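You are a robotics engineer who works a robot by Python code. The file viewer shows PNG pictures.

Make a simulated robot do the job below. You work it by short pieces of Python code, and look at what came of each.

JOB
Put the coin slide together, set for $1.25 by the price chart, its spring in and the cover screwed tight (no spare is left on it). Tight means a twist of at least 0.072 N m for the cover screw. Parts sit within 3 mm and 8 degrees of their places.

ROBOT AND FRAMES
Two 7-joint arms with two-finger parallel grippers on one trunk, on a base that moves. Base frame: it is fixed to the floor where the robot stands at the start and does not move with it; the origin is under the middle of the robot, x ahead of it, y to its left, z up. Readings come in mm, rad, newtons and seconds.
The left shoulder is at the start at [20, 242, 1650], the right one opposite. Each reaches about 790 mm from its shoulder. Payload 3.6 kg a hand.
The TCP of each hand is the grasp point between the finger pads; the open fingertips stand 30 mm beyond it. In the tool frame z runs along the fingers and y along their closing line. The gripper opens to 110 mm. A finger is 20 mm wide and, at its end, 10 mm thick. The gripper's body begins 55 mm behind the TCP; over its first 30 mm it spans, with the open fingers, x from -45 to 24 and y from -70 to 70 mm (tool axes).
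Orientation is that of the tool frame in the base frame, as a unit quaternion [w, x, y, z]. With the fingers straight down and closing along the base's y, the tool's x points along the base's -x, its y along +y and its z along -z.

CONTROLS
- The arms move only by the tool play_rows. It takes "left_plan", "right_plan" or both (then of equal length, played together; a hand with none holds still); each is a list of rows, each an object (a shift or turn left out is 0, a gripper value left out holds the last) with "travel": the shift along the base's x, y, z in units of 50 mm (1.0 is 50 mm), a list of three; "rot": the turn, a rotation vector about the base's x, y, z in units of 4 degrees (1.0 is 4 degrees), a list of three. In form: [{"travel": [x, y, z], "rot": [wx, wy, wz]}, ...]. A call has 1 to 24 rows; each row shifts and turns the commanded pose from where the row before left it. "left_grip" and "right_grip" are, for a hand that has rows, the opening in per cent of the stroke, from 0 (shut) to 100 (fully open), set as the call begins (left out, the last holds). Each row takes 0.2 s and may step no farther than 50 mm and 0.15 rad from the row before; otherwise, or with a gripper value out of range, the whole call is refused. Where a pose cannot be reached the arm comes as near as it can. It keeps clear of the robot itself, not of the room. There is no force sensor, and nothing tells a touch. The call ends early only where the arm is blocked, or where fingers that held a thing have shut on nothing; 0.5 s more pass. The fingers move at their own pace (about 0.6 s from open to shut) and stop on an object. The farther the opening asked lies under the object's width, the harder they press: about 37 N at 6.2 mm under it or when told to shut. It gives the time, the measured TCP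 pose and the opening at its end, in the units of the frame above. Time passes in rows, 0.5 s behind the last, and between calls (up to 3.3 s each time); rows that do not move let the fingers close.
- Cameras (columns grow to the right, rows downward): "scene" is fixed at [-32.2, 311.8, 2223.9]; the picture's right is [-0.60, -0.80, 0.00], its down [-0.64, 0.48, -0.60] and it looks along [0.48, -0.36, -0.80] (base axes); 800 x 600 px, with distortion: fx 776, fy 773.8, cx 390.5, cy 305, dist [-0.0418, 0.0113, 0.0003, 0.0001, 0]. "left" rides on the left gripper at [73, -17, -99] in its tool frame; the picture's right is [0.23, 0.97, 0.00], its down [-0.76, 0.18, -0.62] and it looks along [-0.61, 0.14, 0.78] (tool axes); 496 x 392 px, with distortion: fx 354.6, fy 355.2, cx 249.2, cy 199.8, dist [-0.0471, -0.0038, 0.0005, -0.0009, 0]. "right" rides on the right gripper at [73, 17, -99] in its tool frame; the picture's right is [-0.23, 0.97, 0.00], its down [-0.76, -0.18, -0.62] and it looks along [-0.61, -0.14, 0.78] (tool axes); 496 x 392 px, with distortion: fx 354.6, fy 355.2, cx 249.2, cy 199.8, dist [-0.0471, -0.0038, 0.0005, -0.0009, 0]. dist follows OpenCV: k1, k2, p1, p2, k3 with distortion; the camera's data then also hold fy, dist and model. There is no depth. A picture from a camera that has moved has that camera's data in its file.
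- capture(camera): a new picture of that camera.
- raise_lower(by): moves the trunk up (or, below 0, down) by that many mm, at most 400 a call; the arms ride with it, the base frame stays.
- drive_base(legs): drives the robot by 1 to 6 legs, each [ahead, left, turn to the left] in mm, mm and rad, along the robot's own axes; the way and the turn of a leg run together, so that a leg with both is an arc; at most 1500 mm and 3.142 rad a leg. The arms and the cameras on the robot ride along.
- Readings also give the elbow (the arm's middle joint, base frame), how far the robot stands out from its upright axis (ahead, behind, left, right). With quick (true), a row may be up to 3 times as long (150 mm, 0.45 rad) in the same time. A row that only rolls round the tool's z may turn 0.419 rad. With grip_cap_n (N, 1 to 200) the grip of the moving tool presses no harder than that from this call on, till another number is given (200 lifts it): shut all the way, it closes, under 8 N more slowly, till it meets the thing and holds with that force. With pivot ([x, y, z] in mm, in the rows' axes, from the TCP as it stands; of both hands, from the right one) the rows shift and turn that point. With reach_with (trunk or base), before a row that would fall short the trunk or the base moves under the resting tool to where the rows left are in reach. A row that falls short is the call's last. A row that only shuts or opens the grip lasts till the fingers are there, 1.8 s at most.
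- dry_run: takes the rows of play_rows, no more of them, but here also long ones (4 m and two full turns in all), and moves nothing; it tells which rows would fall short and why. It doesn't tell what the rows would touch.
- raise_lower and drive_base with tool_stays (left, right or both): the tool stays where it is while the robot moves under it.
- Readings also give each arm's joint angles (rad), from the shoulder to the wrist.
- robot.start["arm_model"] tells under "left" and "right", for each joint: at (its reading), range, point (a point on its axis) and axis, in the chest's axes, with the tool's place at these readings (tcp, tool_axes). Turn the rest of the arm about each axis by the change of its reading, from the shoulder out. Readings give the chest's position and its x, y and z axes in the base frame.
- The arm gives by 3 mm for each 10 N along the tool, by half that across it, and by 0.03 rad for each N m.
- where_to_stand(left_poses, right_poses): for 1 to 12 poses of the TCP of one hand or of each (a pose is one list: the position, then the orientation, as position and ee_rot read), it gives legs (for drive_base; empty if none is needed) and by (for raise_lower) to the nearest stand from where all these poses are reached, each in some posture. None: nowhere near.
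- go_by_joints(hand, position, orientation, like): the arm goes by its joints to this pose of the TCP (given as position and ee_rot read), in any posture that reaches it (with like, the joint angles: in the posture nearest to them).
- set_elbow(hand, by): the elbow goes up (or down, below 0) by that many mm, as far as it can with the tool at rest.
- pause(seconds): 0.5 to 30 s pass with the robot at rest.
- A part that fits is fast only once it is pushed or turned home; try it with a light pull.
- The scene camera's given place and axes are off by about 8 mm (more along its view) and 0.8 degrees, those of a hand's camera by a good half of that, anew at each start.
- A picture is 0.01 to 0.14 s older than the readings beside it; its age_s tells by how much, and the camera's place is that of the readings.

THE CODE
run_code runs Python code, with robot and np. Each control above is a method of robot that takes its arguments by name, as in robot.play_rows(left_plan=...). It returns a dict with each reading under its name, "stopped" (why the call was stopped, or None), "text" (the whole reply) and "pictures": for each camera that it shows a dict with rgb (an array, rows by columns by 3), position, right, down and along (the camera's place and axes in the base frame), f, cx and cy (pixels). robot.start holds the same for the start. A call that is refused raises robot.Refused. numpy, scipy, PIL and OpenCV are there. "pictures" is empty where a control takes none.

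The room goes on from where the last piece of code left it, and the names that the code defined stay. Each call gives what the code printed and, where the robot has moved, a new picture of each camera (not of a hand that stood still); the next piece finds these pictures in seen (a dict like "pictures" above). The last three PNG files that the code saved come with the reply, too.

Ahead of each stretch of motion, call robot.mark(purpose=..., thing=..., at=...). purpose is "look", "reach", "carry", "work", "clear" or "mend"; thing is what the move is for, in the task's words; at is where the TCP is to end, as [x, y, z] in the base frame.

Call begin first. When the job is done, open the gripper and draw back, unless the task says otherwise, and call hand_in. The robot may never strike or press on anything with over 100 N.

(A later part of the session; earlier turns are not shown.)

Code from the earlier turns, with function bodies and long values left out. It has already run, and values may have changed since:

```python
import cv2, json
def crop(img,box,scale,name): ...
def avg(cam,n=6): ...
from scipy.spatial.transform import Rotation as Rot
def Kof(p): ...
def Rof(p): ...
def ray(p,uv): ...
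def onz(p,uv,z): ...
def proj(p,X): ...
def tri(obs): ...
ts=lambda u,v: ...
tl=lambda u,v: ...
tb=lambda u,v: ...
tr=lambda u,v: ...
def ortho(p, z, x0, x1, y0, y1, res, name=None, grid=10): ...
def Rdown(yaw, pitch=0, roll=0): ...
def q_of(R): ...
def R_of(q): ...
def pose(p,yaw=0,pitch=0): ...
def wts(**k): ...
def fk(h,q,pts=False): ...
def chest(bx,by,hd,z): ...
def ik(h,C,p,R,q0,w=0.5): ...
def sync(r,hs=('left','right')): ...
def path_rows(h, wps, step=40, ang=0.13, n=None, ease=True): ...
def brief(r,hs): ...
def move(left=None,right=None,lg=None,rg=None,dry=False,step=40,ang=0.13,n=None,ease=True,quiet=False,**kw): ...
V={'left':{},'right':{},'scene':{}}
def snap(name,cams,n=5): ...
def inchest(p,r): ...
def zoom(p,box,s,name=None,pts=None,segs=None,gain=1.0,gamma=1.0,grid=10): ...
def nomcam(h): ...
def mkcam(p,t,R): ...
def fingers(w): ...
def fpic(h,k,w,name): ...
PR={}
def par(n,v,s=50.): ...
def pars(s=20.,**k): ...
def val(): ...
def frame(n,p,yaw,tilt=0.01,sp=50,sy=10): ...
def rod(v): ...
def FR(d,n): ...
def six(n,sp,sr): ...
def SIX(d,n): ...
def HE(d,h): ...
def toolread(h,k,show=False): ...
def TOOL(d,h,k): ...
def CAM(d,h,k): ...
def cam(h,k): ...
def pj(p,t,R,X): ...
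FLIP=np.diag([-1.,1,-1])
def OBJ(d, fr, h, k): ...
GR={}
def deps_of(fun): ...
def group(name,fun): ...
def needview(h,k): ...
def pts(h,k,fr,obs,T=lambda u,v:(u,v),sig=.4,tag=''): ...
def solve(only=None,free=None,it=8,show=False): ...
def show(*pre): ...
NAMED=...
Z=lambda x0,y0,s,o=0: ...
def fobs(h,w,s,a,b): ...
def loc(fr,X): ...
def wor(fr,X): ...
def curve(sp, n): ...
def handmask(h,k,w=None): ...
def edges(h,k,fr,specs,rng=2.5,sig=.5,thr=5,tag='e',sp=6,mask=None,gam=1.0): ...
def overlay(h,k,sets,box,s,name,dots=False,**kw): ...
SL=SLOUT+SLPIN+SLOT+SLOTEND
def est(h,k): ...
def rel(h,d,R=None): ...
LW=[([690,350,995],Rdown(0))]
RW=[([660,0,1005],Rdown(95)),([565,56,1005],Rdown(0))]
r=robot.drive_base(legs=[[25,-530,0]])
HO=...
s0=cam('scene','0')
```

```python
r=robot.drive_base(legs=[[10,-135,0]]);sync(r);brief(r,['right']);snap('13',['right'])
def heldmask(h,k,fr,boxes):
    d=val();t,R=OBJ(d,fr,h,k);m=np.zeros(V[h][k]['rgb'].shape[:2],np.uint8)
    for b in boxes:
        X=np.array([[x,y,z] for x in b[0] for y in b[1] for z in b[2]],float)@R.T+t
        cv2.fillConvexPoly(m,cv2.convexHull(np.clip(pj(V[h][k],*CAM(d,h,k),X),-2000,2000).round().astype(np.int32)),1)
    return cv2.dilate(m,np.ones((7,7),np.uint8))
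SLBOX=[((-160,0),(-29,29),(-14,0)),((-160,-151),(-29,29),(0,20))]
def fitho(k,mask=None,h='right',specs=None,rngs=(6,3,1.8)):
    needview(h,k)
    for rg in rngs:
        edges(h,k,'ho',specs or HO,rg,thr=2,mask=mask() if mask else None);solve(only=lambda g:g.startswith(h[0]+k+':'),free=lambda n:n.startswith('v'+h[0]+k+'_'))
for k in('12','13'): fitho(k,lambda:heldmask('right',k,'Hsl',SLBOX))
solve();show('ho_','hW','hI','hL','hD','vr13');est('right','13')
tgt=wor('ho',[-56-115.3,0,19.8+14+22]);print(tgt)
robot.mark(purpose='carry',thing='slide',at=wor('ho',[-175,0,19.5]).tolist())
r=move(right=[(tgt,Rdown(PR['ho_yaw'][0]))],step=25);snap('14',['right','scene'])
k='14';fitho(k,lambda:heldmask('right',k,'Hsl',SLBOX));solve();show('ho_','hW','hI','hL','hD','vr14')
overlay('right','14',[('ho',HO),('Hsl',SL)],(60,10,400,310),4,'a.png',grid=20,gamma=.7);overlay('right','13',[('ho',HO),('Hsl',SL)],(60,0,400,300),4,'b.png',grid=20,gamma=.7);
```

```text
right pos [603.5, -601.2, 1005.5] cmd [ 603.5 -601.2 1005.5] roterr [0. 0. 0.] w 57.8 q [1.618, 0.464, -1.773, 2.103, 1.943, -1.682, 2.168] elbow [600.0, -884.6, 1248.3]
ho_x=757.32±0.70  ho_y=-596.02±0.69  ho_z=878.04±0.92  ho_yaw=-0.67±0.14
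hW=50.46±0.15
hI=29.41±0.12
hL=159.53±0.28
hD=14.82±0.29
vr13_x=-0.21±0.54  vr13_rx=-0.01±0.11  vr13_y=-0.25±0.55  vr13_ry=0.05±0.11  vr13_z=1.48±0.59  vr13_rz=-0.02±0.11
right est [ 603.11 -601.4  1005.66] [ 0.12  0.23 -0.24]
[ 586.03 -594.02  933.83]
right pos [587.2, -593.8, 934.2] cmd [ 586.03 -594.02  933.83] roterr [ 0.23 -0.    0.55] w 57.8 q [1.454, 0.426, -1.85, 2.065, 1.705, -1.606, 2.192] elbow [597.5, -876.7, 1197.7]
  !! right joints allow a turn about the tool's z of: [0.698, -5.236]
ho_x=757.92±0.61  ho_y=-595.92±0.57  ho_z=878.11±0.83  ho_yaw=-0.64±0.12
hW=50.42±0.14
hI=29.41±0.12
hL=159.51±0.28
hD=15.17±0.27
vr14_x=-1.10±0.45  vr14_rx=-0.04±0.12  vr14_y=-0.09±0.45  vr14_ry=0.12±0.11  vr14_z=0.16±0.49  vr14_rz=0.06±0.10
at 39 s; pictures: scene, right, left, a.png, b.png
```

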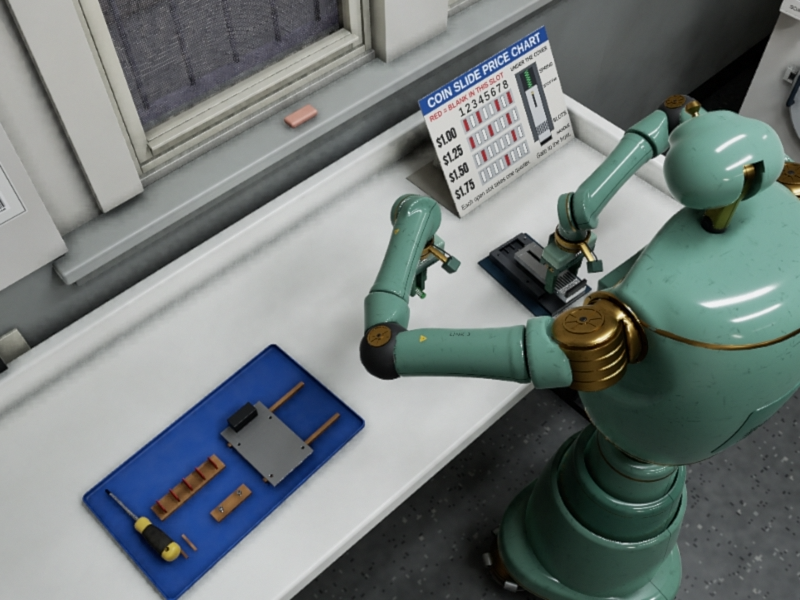

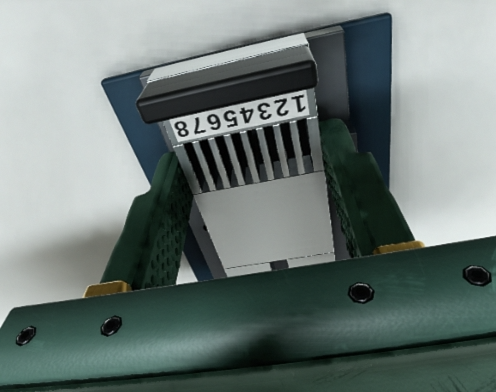

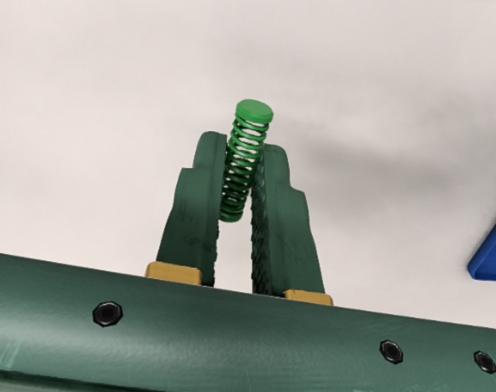

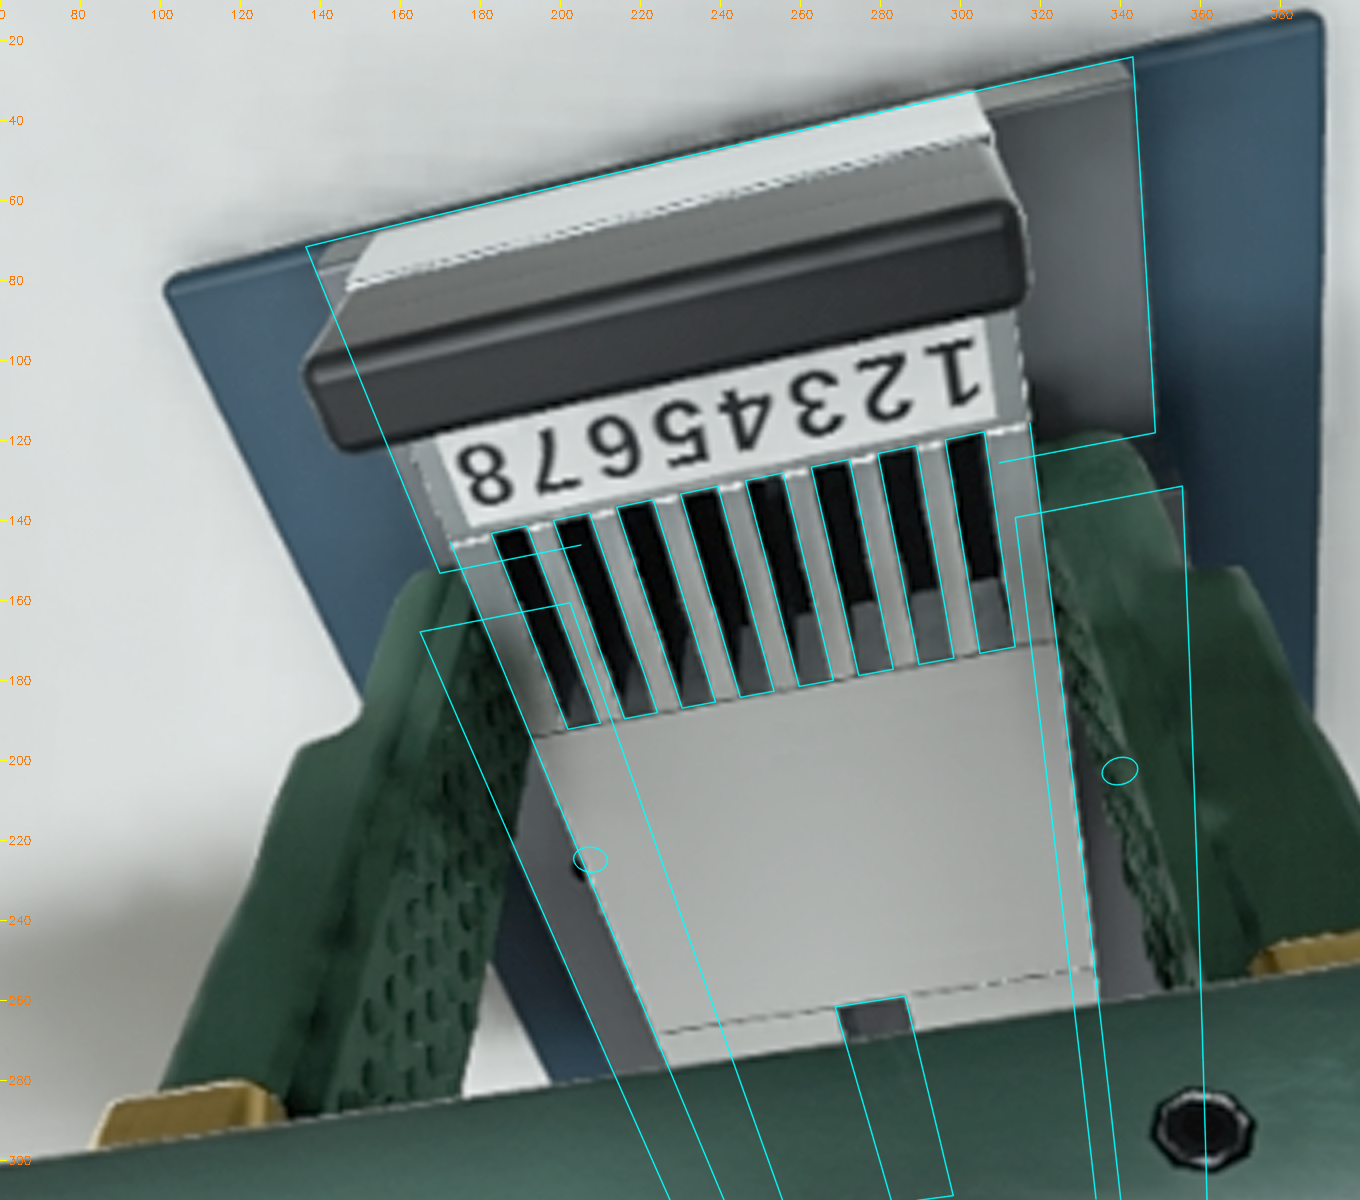

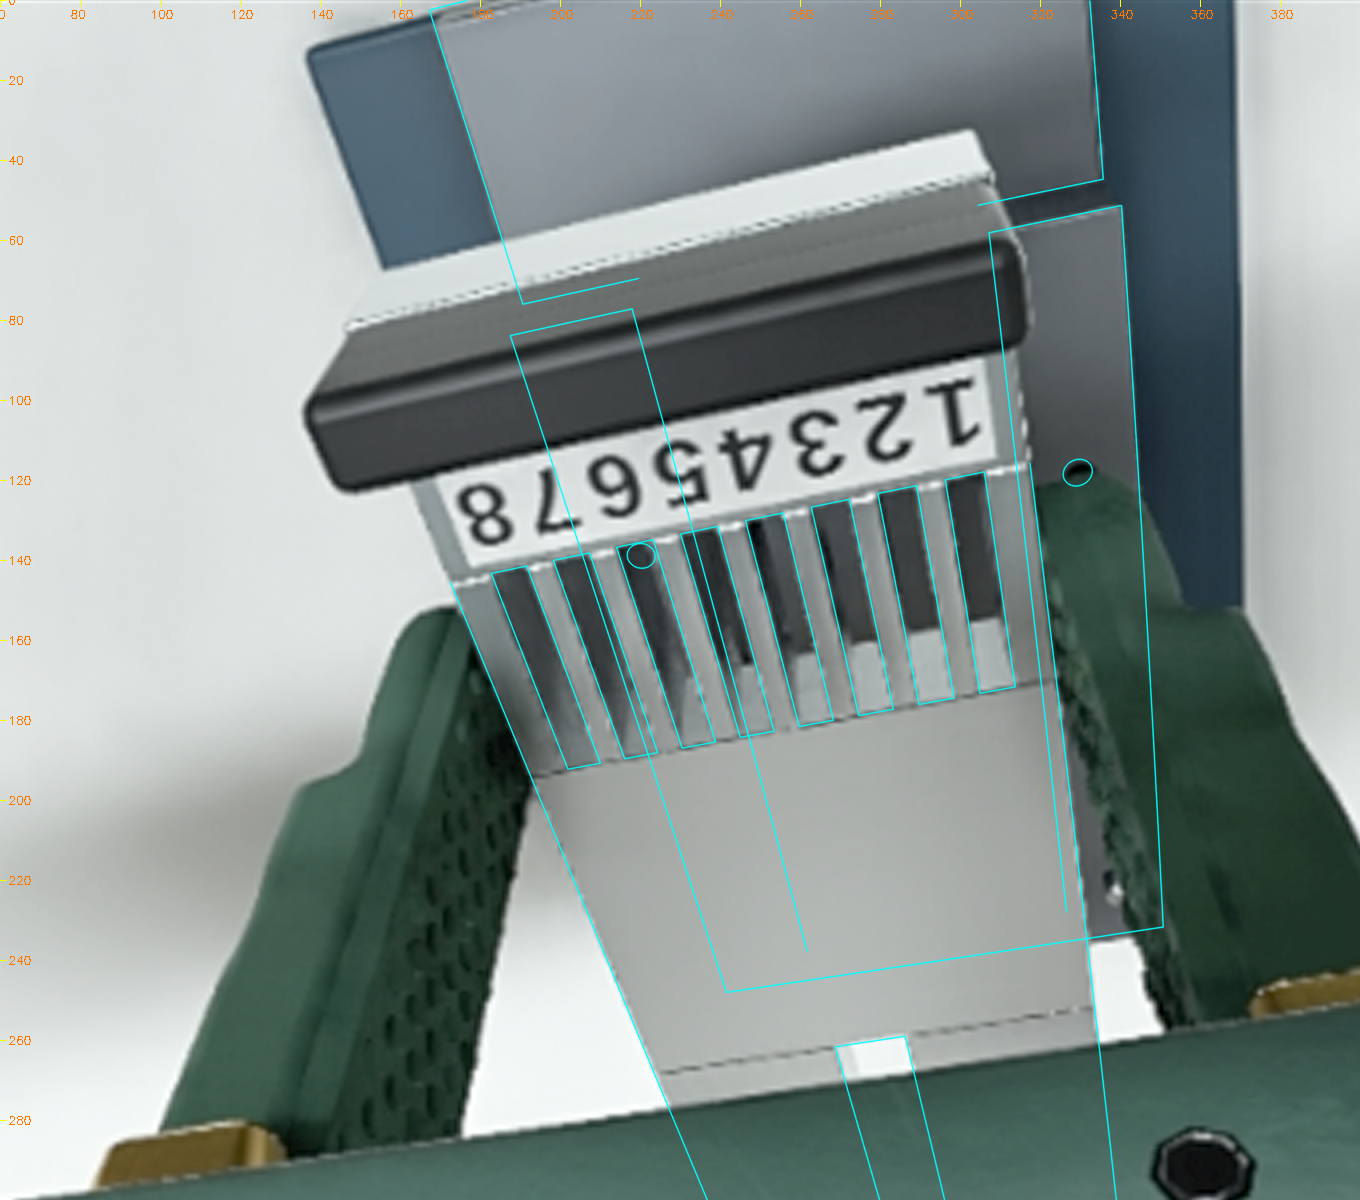

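```python
for g in('r14:ho:e','r13:ho:e','r12:ho:e'): GR.pop(g)
par('hW',50,.05);par('hL',160,.2);par('mW',75,4);par('mD',26,4);par('mB',207,6);par('mT',29,4);par('mB2',207,6)
pts('right','14','ho',dict(fFL=(1134,79),fFR=(318,274)),Z(60,10,4))
pts('right','13','ho',dict(oFLb=(1103,181),oFL=(1121,208),tL=(1078,474)),Z(60,0,4))
solve();show('ho_','hW','hI','hL','hD','hB','vr14')
r12,r13,r14=[cam('right',k) for k in('12','13','14')];s0=cam('scene','0')
for o in([(r12,Z(0,20,4)(664,31)),(r14,Z(60,10,4)(1324,19))],[(r13,Z(60,0,4)(306,54)),(r14,Z(60,10,4)(163,290)),(s0,tb(886,483))]):
    X,e=tri(o);print(loc('ho',X),e)
zoom(r14,(280,0,400,130),9,'a.png',gamma=.7);zoom(r14,(90,50,210,180),9,'b.png',gamma=.7);overlay('right','14',[('ho',HO)],(160,180,370,300),7,'c.png',gamma=.5);
```

```text
ho_x=758.46±0.57  ho_y=-595.26±0.59  ho_z=879.21±0.80  ho_yaw=-0.41±0.14
hW=50.01±0.05
hI=29.70±0.18
hL=159.78±0.17
hD=14.59±0.35
hB=205.06±0.37
vr14_x=-1.02±0.48  vr14_rx=0.00±0.12  vr14_y=-0.62±0.46  vr14_ry=0.04±0.12  vr14_z=0.34±0.59  vr14_rz=-0.11±0.11
[-204.01   75.35  -26.89] [0.07, 0.07]
[-204.74  -73.85  -24.23] [0.28, 0.64, 0.83]
at 39 s; pictures: a.png, b.png, c.png
```

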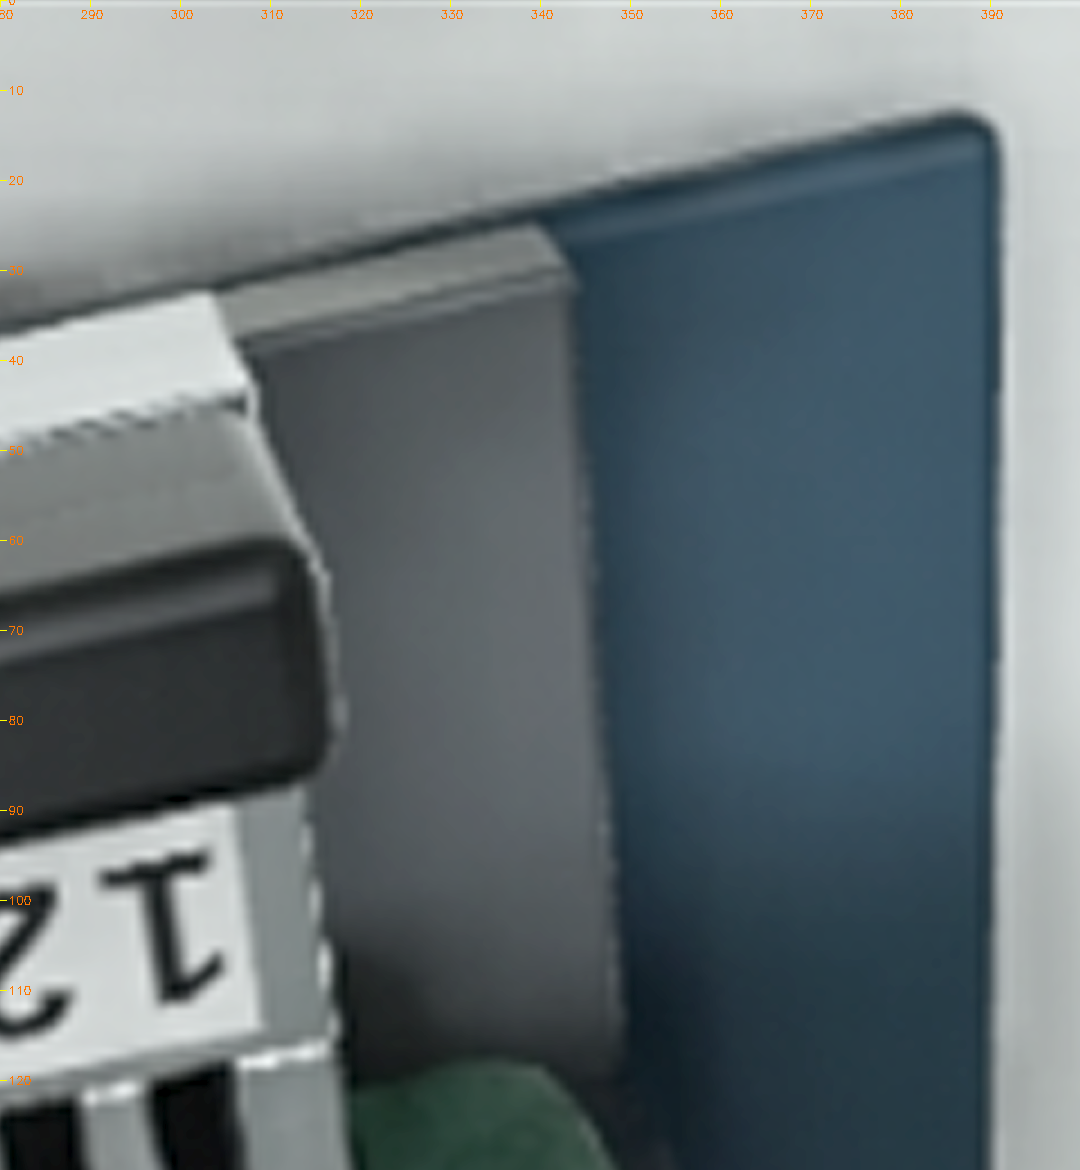

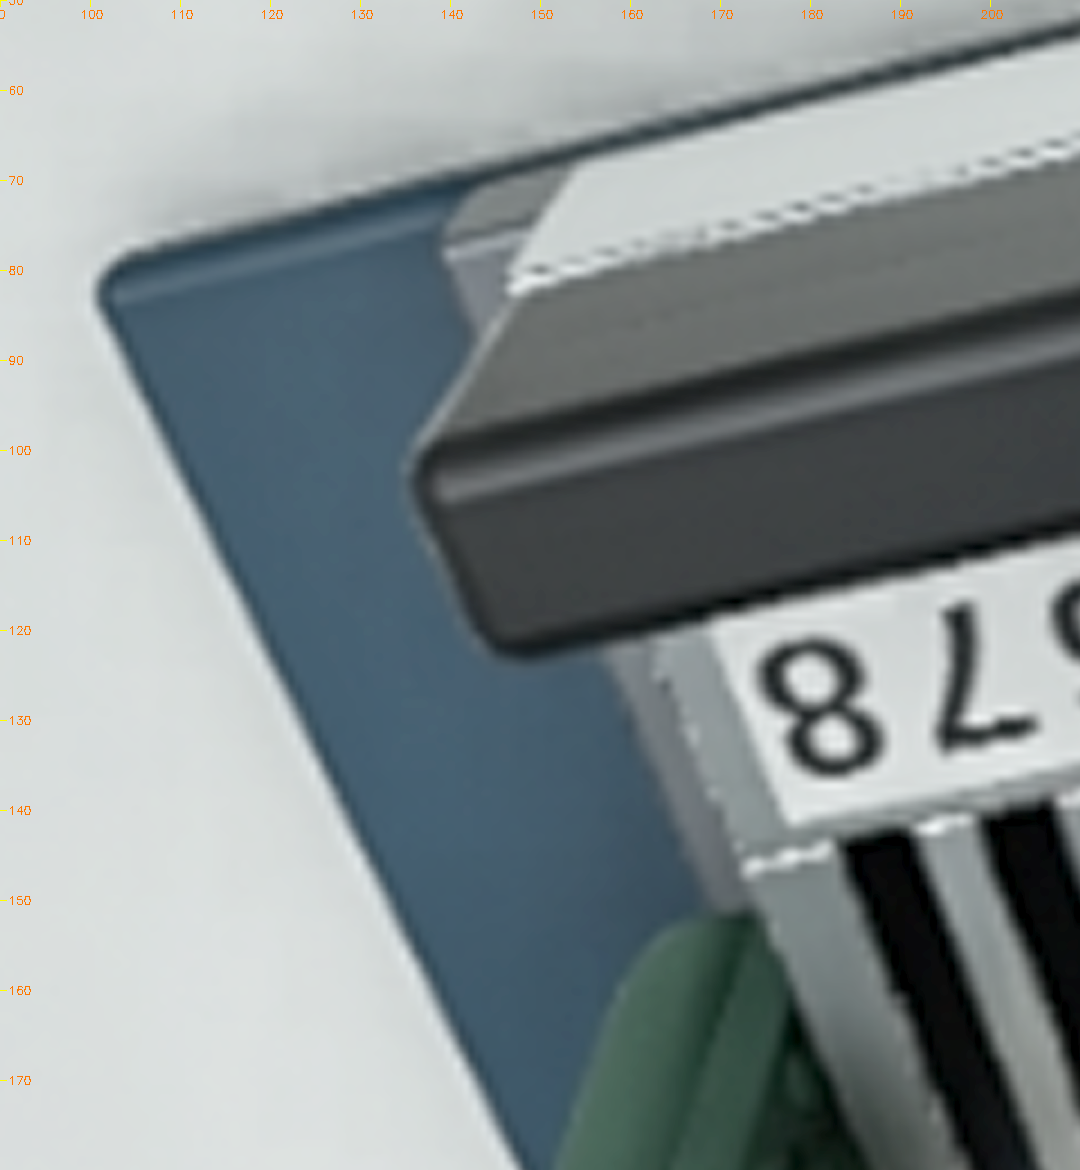

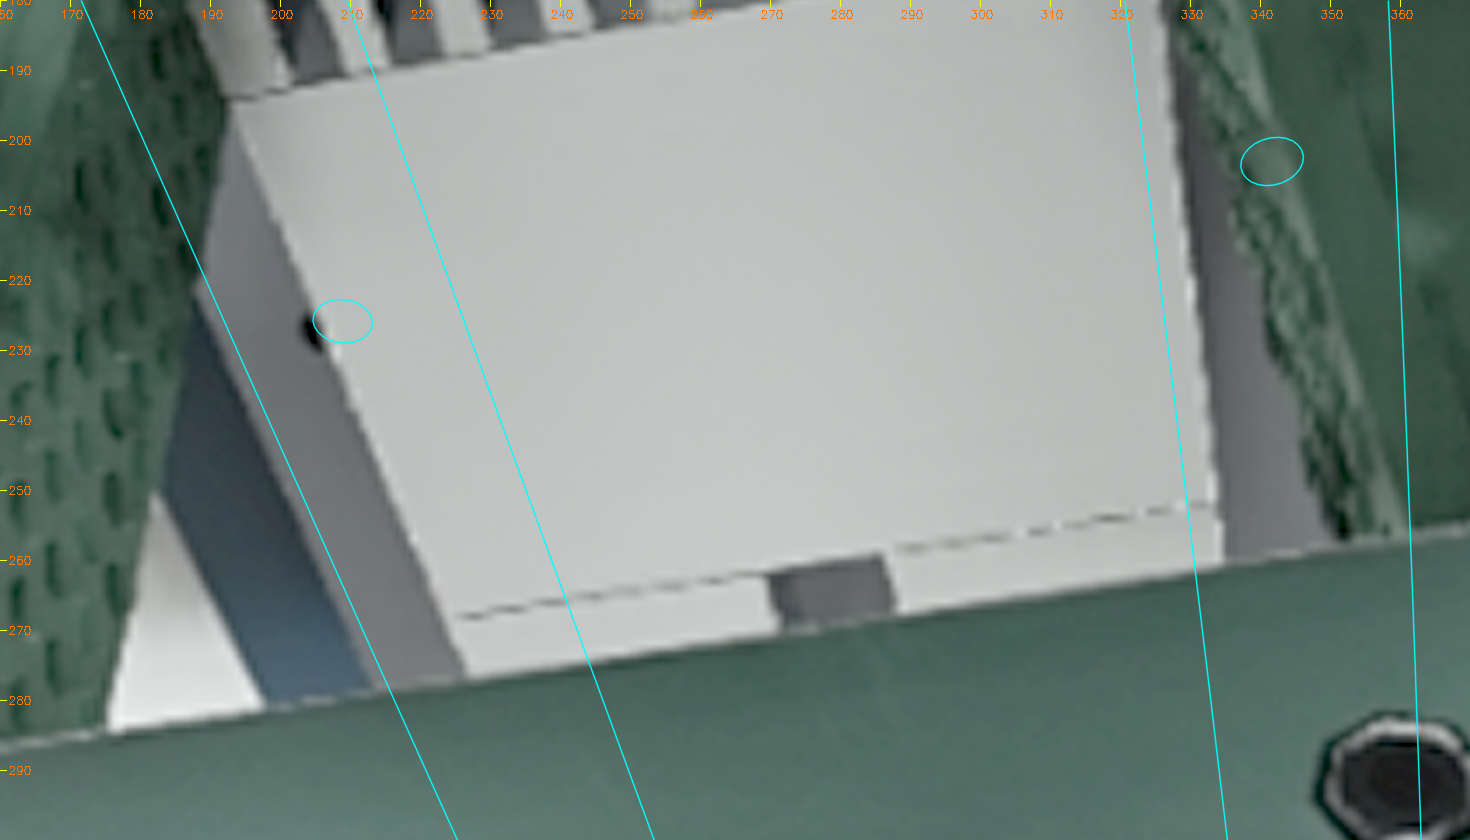

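```python
par('mD',25,3);par('mT',28,3);par('mB',205,2);par('mV',0,.3)
pts('right','14','ho',dict(fFL=(343.8,30.3),fFR=(138.8,77.2)))
MAT=[('-200,mW+mV,-mD','-5,mW+mV,-mD',.01,.99),('-200,-mW+mV,-mD','-5,-mW+mV,-mD',.01,.99),('-mB,70,-mT','-mB,-70,-mT')]
HO=[('oFL','oRL'),('oFR','oRR'),('iFL','iRL'),('iFR','iRR'),('oFL','iFL',.2,.8),('oFR','iFR',.2,.8),('oFLb','iFLb',.2,.8),('oFRb','iFRb',.2,.8),('fFL','oFLb'),('fFR','oFRb'),('oRL','oRR'),('circ','tL','hhr'),('circ','tR','hhr')]+MAT
solve()
for rg in(4,2.5,1.8):
    for k in('12','13','14'): edges('right',k,'ho',HO,rg,thr=2,mask=heldmask('right',k,'Hsl',SLBOX))
    edges('right','14','Hsl',SL,1.5)
    solve()
solve(show=True);show('ho_','hW','hI','hL','hD','hB','hhr','m','vr12','vr13','vr14','heright','Hsl')
def relpose(h,k,a,b):
    d=val();ta,Ra=OBJ(d,a,h,k);tb_,Rb=OBJ(d,b,h,k)
    if a=='tool': Ra=Ra@FLIP
    t=Rb.T@(ta-tb_);R=Rb.T@Ra
    print(a,'in',b,t,'yaw,pitch,roll',Rot.from_matrix(R).as_euler('ZYX',degrees=True));return t,R
relpose('right','14','Hsl','ho');relpose('right','14','tool','ho')
overlay('right','14',[('ho',HO),('Hsl',SL)],(60,10,400,310),4,'a.png',grid=20,gamma=.7,dots=True);
```

```text
{'fingright110.2-1': 0.4, 'fingright110.21': 1.1, 'fingright79.9-1': 0.7, 'fingright79.91': 1.5, 'fingleft109.7-1': 1.0, 'fingleft109.71': 0.3, 'fingleft35.91': 0.6, 'fingleft35.9-1': 1.0, 'r4:cov': 0.7, 'r4:sl': 1.0, 'r5:cov': 1.0, 'r5:sl': 1.2, 'r3:cov': 0.5, 'r3:sl': 1.1, 'r2:cov': 0.5, 'r2:sl': 0.7, 'l2:cov': 1.8, 'l2:blk': 0.5, 'l2:rack': 0.7, 'l1:cov': 0.5, 'l1:blk': 1.0, 'l1:rack': 0.8, 'l3:cov': 0.6, 'l3:rack': 0.5, 'l4:cov': 0.9, 'l4:rack': 1.0, 'l4:blk': 0.5, 'l5:cov': 0.9, 'l5:rack': 0.6, 'l5:blk': 0.4, 's0:cov': 0.6, 's0:sl': 0.9, 'r6:sl:e': 0.3, 'r6:cov:e': 0.3, 'r7:sl:e': 0.2, 'r7:cov:e': 0.2, 'r4:sl:e':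 0.5, 'r4:cov:e': 0.6, 'r5:sl:e': 0.3, 'r5:cov:e': 0.6, 'l7:rack': 0.9, 'l7:cov:e': 0.2, 'r8:sl:e': 0.3, 'r10:Hsl:e': 0.6, 'r12:ho': 1.3, 's0:ho': 0.7, 'r14:ho': 0.6, 'r13:ho': 0.8, 'r12:ho:e': 0.8, 'r13:ho:e': 0.7, 'r14:ho:e': 0.7, 'r14:Hsl:e': 0.5}
ho_x=758.08±0.52  ho_y=-595.74±0.52  ho_z=879.58±0.67  ho_yaw=-0.56±0.10
hW=50.00±0.05
hI=29.62±0.10
hL=159.80±0.16
hD=15.46±0.19
hB=204.95±0.29
hhr=2.62±0.18
mW=75.66±0.17  mD=27.44±0.35  mB=205.38±0.39  mT=28.64±2.07  mB2=207.00±0.00  mV=-0.16±0.10
vr12_x=0.40±0.46  vr12_rx=0.16±0.09  vr12_y=0.21±0.44  vr12_ry=0.07±0.09  vr12_z=-0.43±0.51  vr12_rz=0.05±0.08
vr13_x=0.41±0.47  vr13_rx=0.07±0.10  vr13_y=-0.33±0.45  vr13_ry=-0.02±0.11  vr13_z=0.97±0.46  vr13_rz=0.01±0.09
vr14_x=-0.94±0.45  vr14_rx=-0.08±0.10  vr14_y=-0.28±0.43  vr14_ry=0.10±0.11  vr14_z=-0.40±0.45  vr14_rz=-0.03±0.08
heright_x=7.36±0.28  heright_rx=0.16±0.06  heright_y=0.33±0.23  heright_ry=-0.04±0.07  heright_z=-4.75±0.47  heright_rz=-0.11±0.07
Hsl_x=115.35±0.30  Hsl_y=0.08±0.19  Hsl_z=-19.18±0.54  Hsl_yaw=0.07±0.09  Hsl_rx=0.27±0.18  Hsl_ry=-0.31±0.17
Hsl in ho [-56.68   0.96  33.9 ] yaw,pitch,roll [ 0.46 -0.19  0.4 ]
tool in ho [-171.98    0.04   53.32] yaw,pitch,roll [0.39 0.12 0.13]
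at 39 s; pictures: a.png
```

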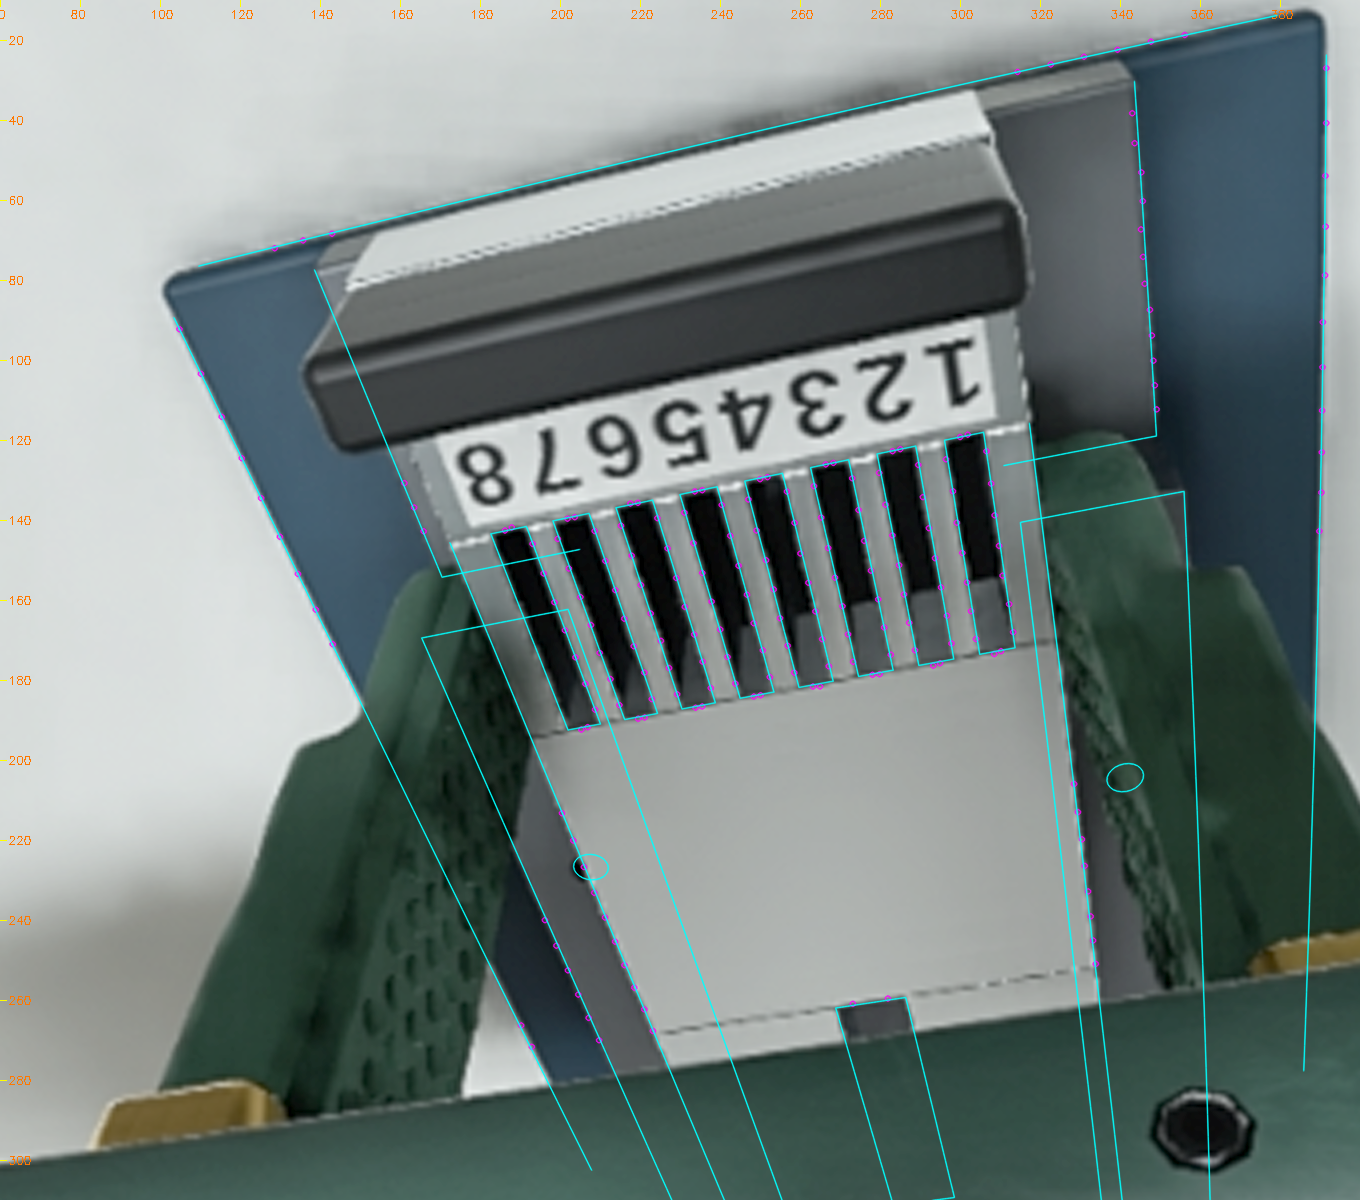

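```python
def toolfor(Hfr,tfr,t,R=np.eye(3),level=True):
    # tool pose that puts held frame Hfr at (t,R) in frame tfr
    d=val();a,B=FR(d,Hfr);o,Ro=FR(d,tfr)
    if level: B=rod([0,0,d[Hfr+'_yaw']])
    Ru=Ro@R@B.T;return o+Ro@np.array(t,float)-Ru@a,Rot.from_matrix(Ru@FLIP)
def refit_slide(k):
    fitho(k,lambda:heldmask('right',k,'Hsl',SLBOX),rngs=(4,2.5,1.8));edges('right',k,'Hsl',SL,1.5);solve()
    f=GR[f'r{k}:Hsl:e'][0](val());print('rms',np.sqrt(np.mean(f**2)))
    relpose('right',k,'Hsl','ho');relpose('right',k,'tool','ho')
est('right','14')
r=move(right=[toolfor('Hsl','ho',[-57,0,17])],step=10);snap('15',['right','scene']);refit_slide('15')
overlay('right','15',[('ho',HO),('Hsl',SL)],(60,10,400,310),4,'a.png',grid=20,gamma=.7,dots=True);zoom(V['scene']['15'],(465,220,605,330),8,'b.png',gamma=.7);
```

```text
right est [ 586.1  -594.01  932.9 ] [-0.17  0.12  0.13]
right pos [586.2, -594.0, 917.4] cmd [ 585.74 -593.99  915.76] roterr [-0.11  0.   -0.17] w 57.8 q [1.415, 0.414, -1.868, 2.033, 1.658, -1.588, 2.19] elbow [597.4, -870.2, 1185.3]
  !! right joints allow a turn about the tool's z of: [0.698, -5.236]
rms 0.35025508824900853
Hsl in ho [-57.09   0.22  15.84] yaw,pitch,roll [-0.09 -0.19  0.16]
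tool in ho [-172.41    0.5    35.22] yaw,pitch,roll [-0.18  0.09 -0.13]
at 41 s; pictures: scene, right, a.png, b.png
```

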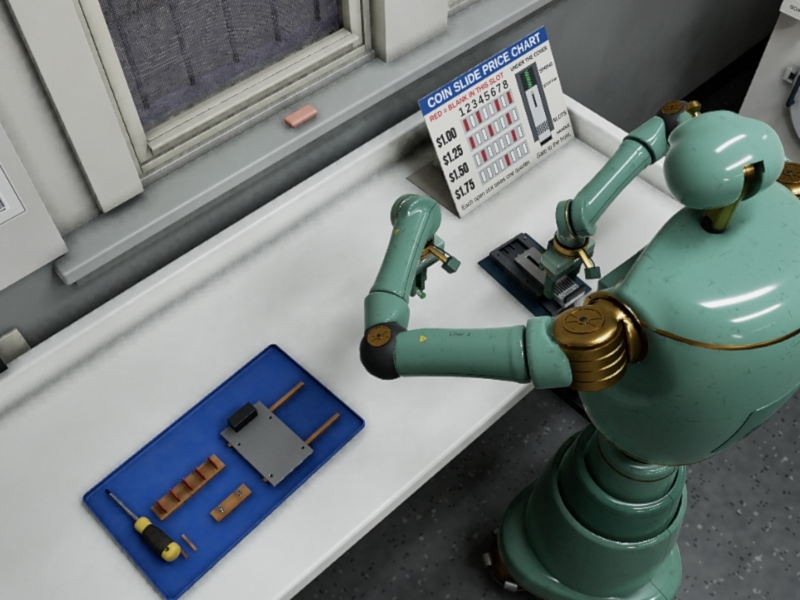

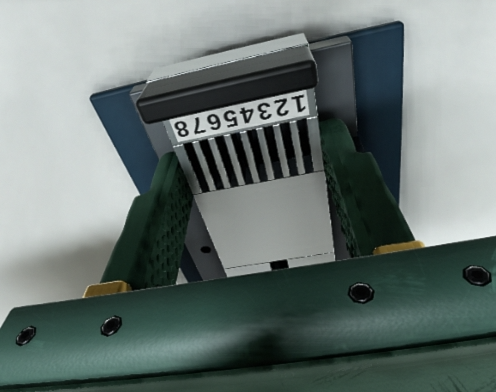

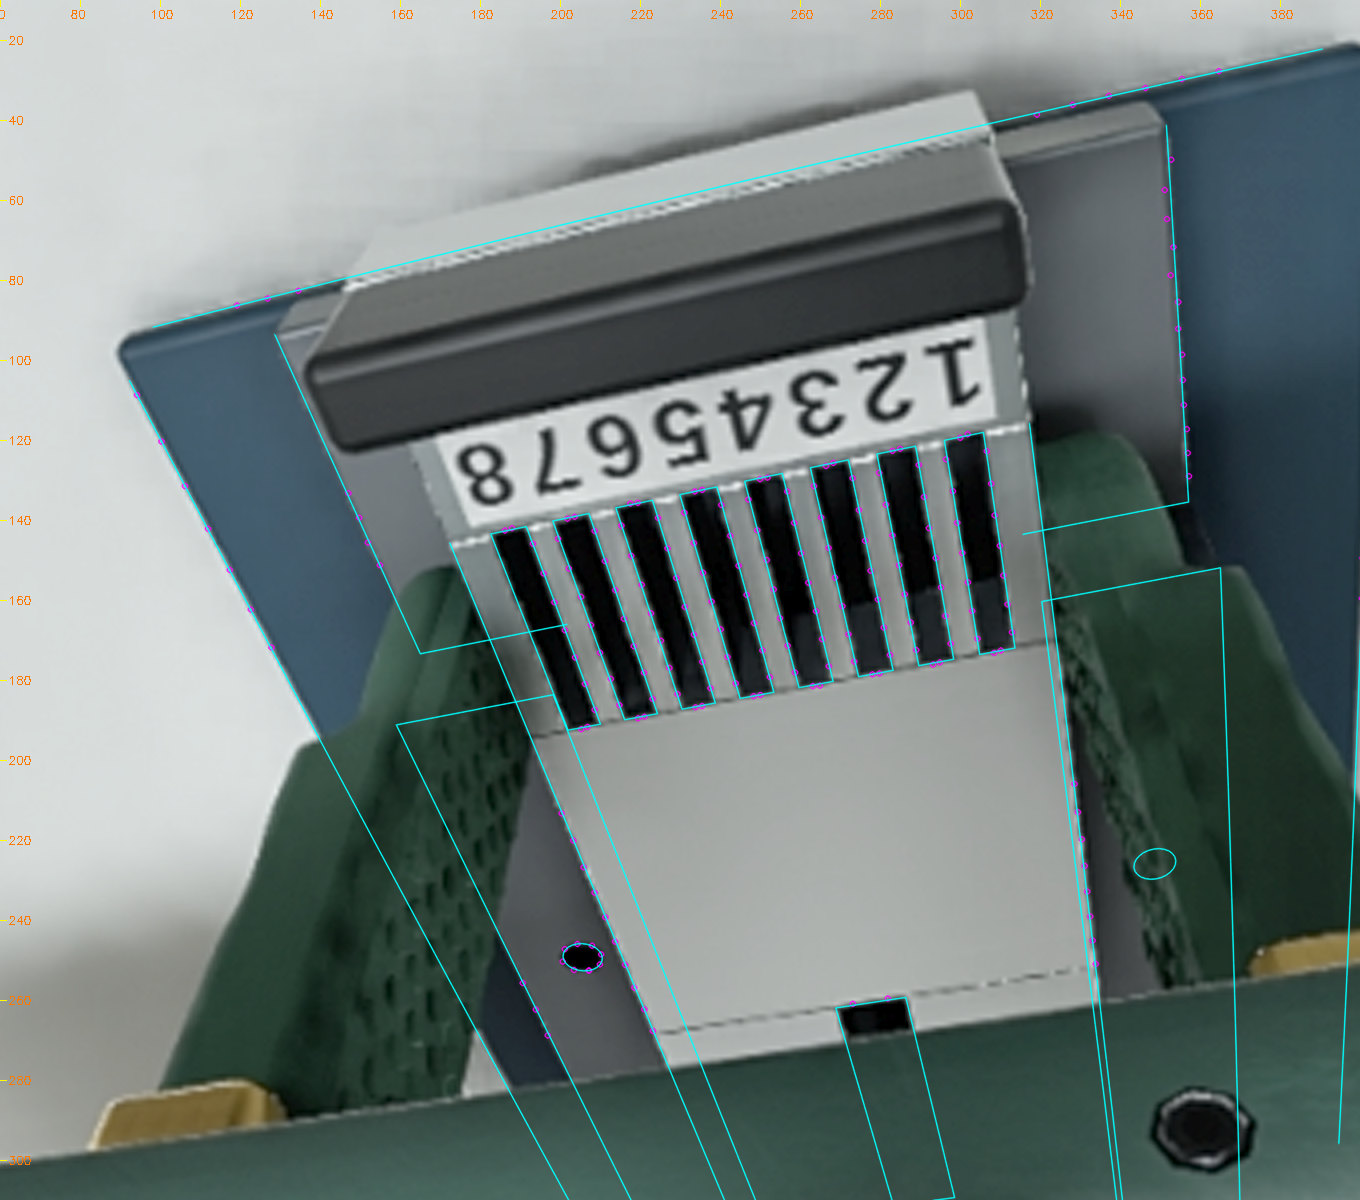

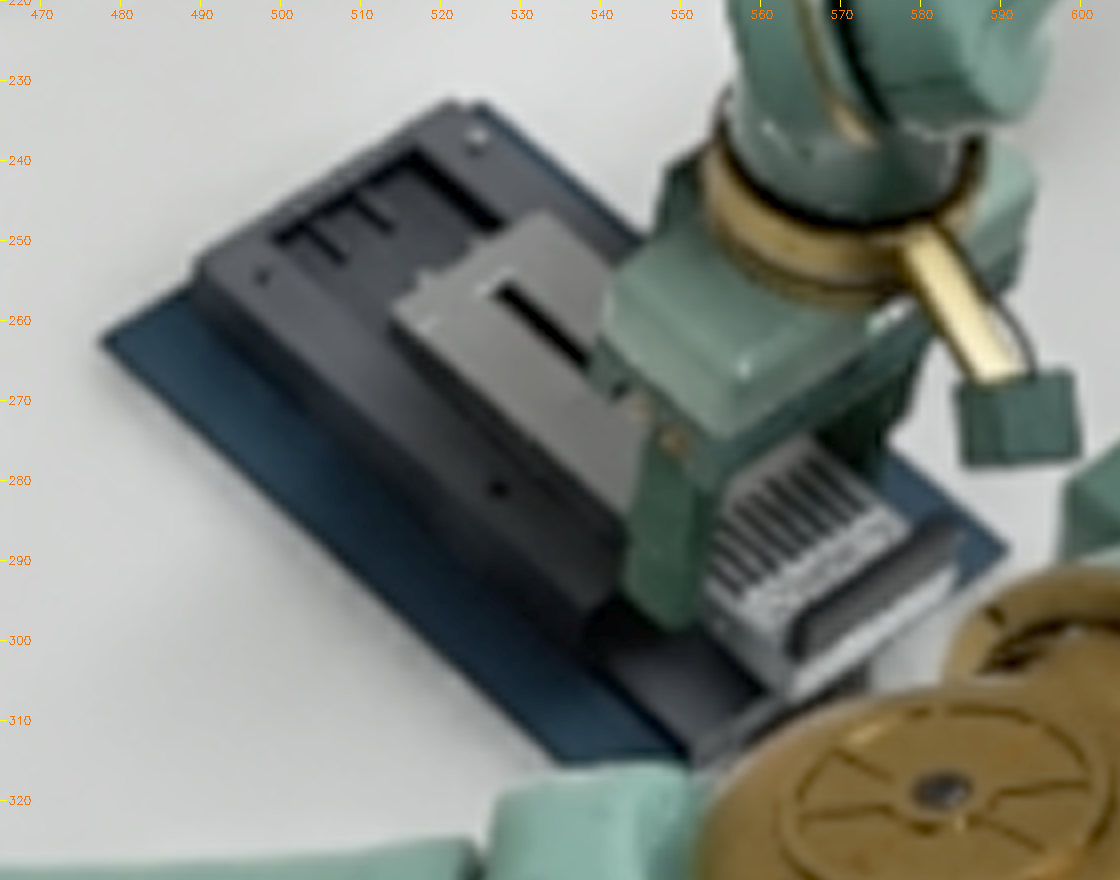

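```python
def inhand(h,k,Hfr,specs,rngs=(3,1.5)):
    # fit a fresh copy of the held frame in this view only
    d=val();frame('Htmp',[d[Hfr+'_'+a] for a in 'xyz'],d[Hfr+'_yaw'],tilt=5,sp=10,sy=3);PR['Htmp_rx'][0]=d[Hfr+'_rx'];PR['Htmp_ry'][0]=d[Hfr+'_ry']
    for rg in rngs:
        edges(h,k,'Htmp',specs,rg);solve(only=lambda g:'Htmp' in g,free=lambda n:n.startswith('Htmp'))
    GR.pop(f'{h[0]}{k}:Htmp:e');V[h][k]['me'].pop('Htmpe');e=val();o=np.array([e['Htmp_'+a]-d[Hfr+'_'+a] for a in('x','y','z','yaw','rx','ry')]);print('shift in hand',o);return o
r=move(right=rel('right',[0,-.3,-7]),step=4);snap('16',['right'])
o=inhand('right','16','Hsl',SL);fitho('16',lambda:heldmask('right','16','Hsl',SLBOX),rngs=(4,2.5,1.8));t,_=relpose('right','16','Hsl','ho')
if abs(o[5])<.6 and t[2]<10.3:
    r=move(right=rel('right',[0,0,-t[2]-.3]),step=4);snap('17',['right','scene'])
    o=inhand('right','17','Hsl',SL);fitho('17',lambda:heldmask('right','17','Hsl',SLBOX),rngs=(4,2.5,1.8));relpose('right','17','Hsl','ho')
    overlay('right','17',[('ho',HO)],(60,10,400,310),4,'a.png',grid=20,gamma=.7);zoom(V['scene']['17'],(465,220,605,330),8,'b.png',gamma=.7);
```

```text
right pos [586.7, -594.8, 910.8] cmd [ 585.74 -594.29  908.76] roterr [-0.11  0.   -0.05] w 57.8 q [1.4, 0.417, -1.871, 2.023, 1.637, -1.58, 2.176] elbow [594.2, -869.7, 1181.8]
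  !! right joints allow a turn about the tool's z of: [0.698, -5.236]
shift in hand [-0.02  0.03  0.07  0.03  0.08 -0.01]
Hsl in ho [-56.47  -0.33   9.24] yaw,pitch,roll [-0.05 -0.19  0.19]
right pos [586.4, -594.1, 901.2] cmd [ 585.74 -594.29  899.22] roterr [-0.23  0.   -0.17] w 57.8 q [1.379, 0.41, -1.878, 2.002, 1.614, -1.569, 2.169] elbow [592.8, -869.6, 1174.9]
  !! right joints allow a turn about the tool's z of: [0.698, -5.061]
shift in hand [ 0.03  0.03 -0.24  0.03  0.12  0.09]
Hsl in ho [-56.52  -0.41  -0.03] yaw,pitch,roll [-0.1  -0.13  0.17]
at 43 s; pictures: scene, right, a.png, b.png
```

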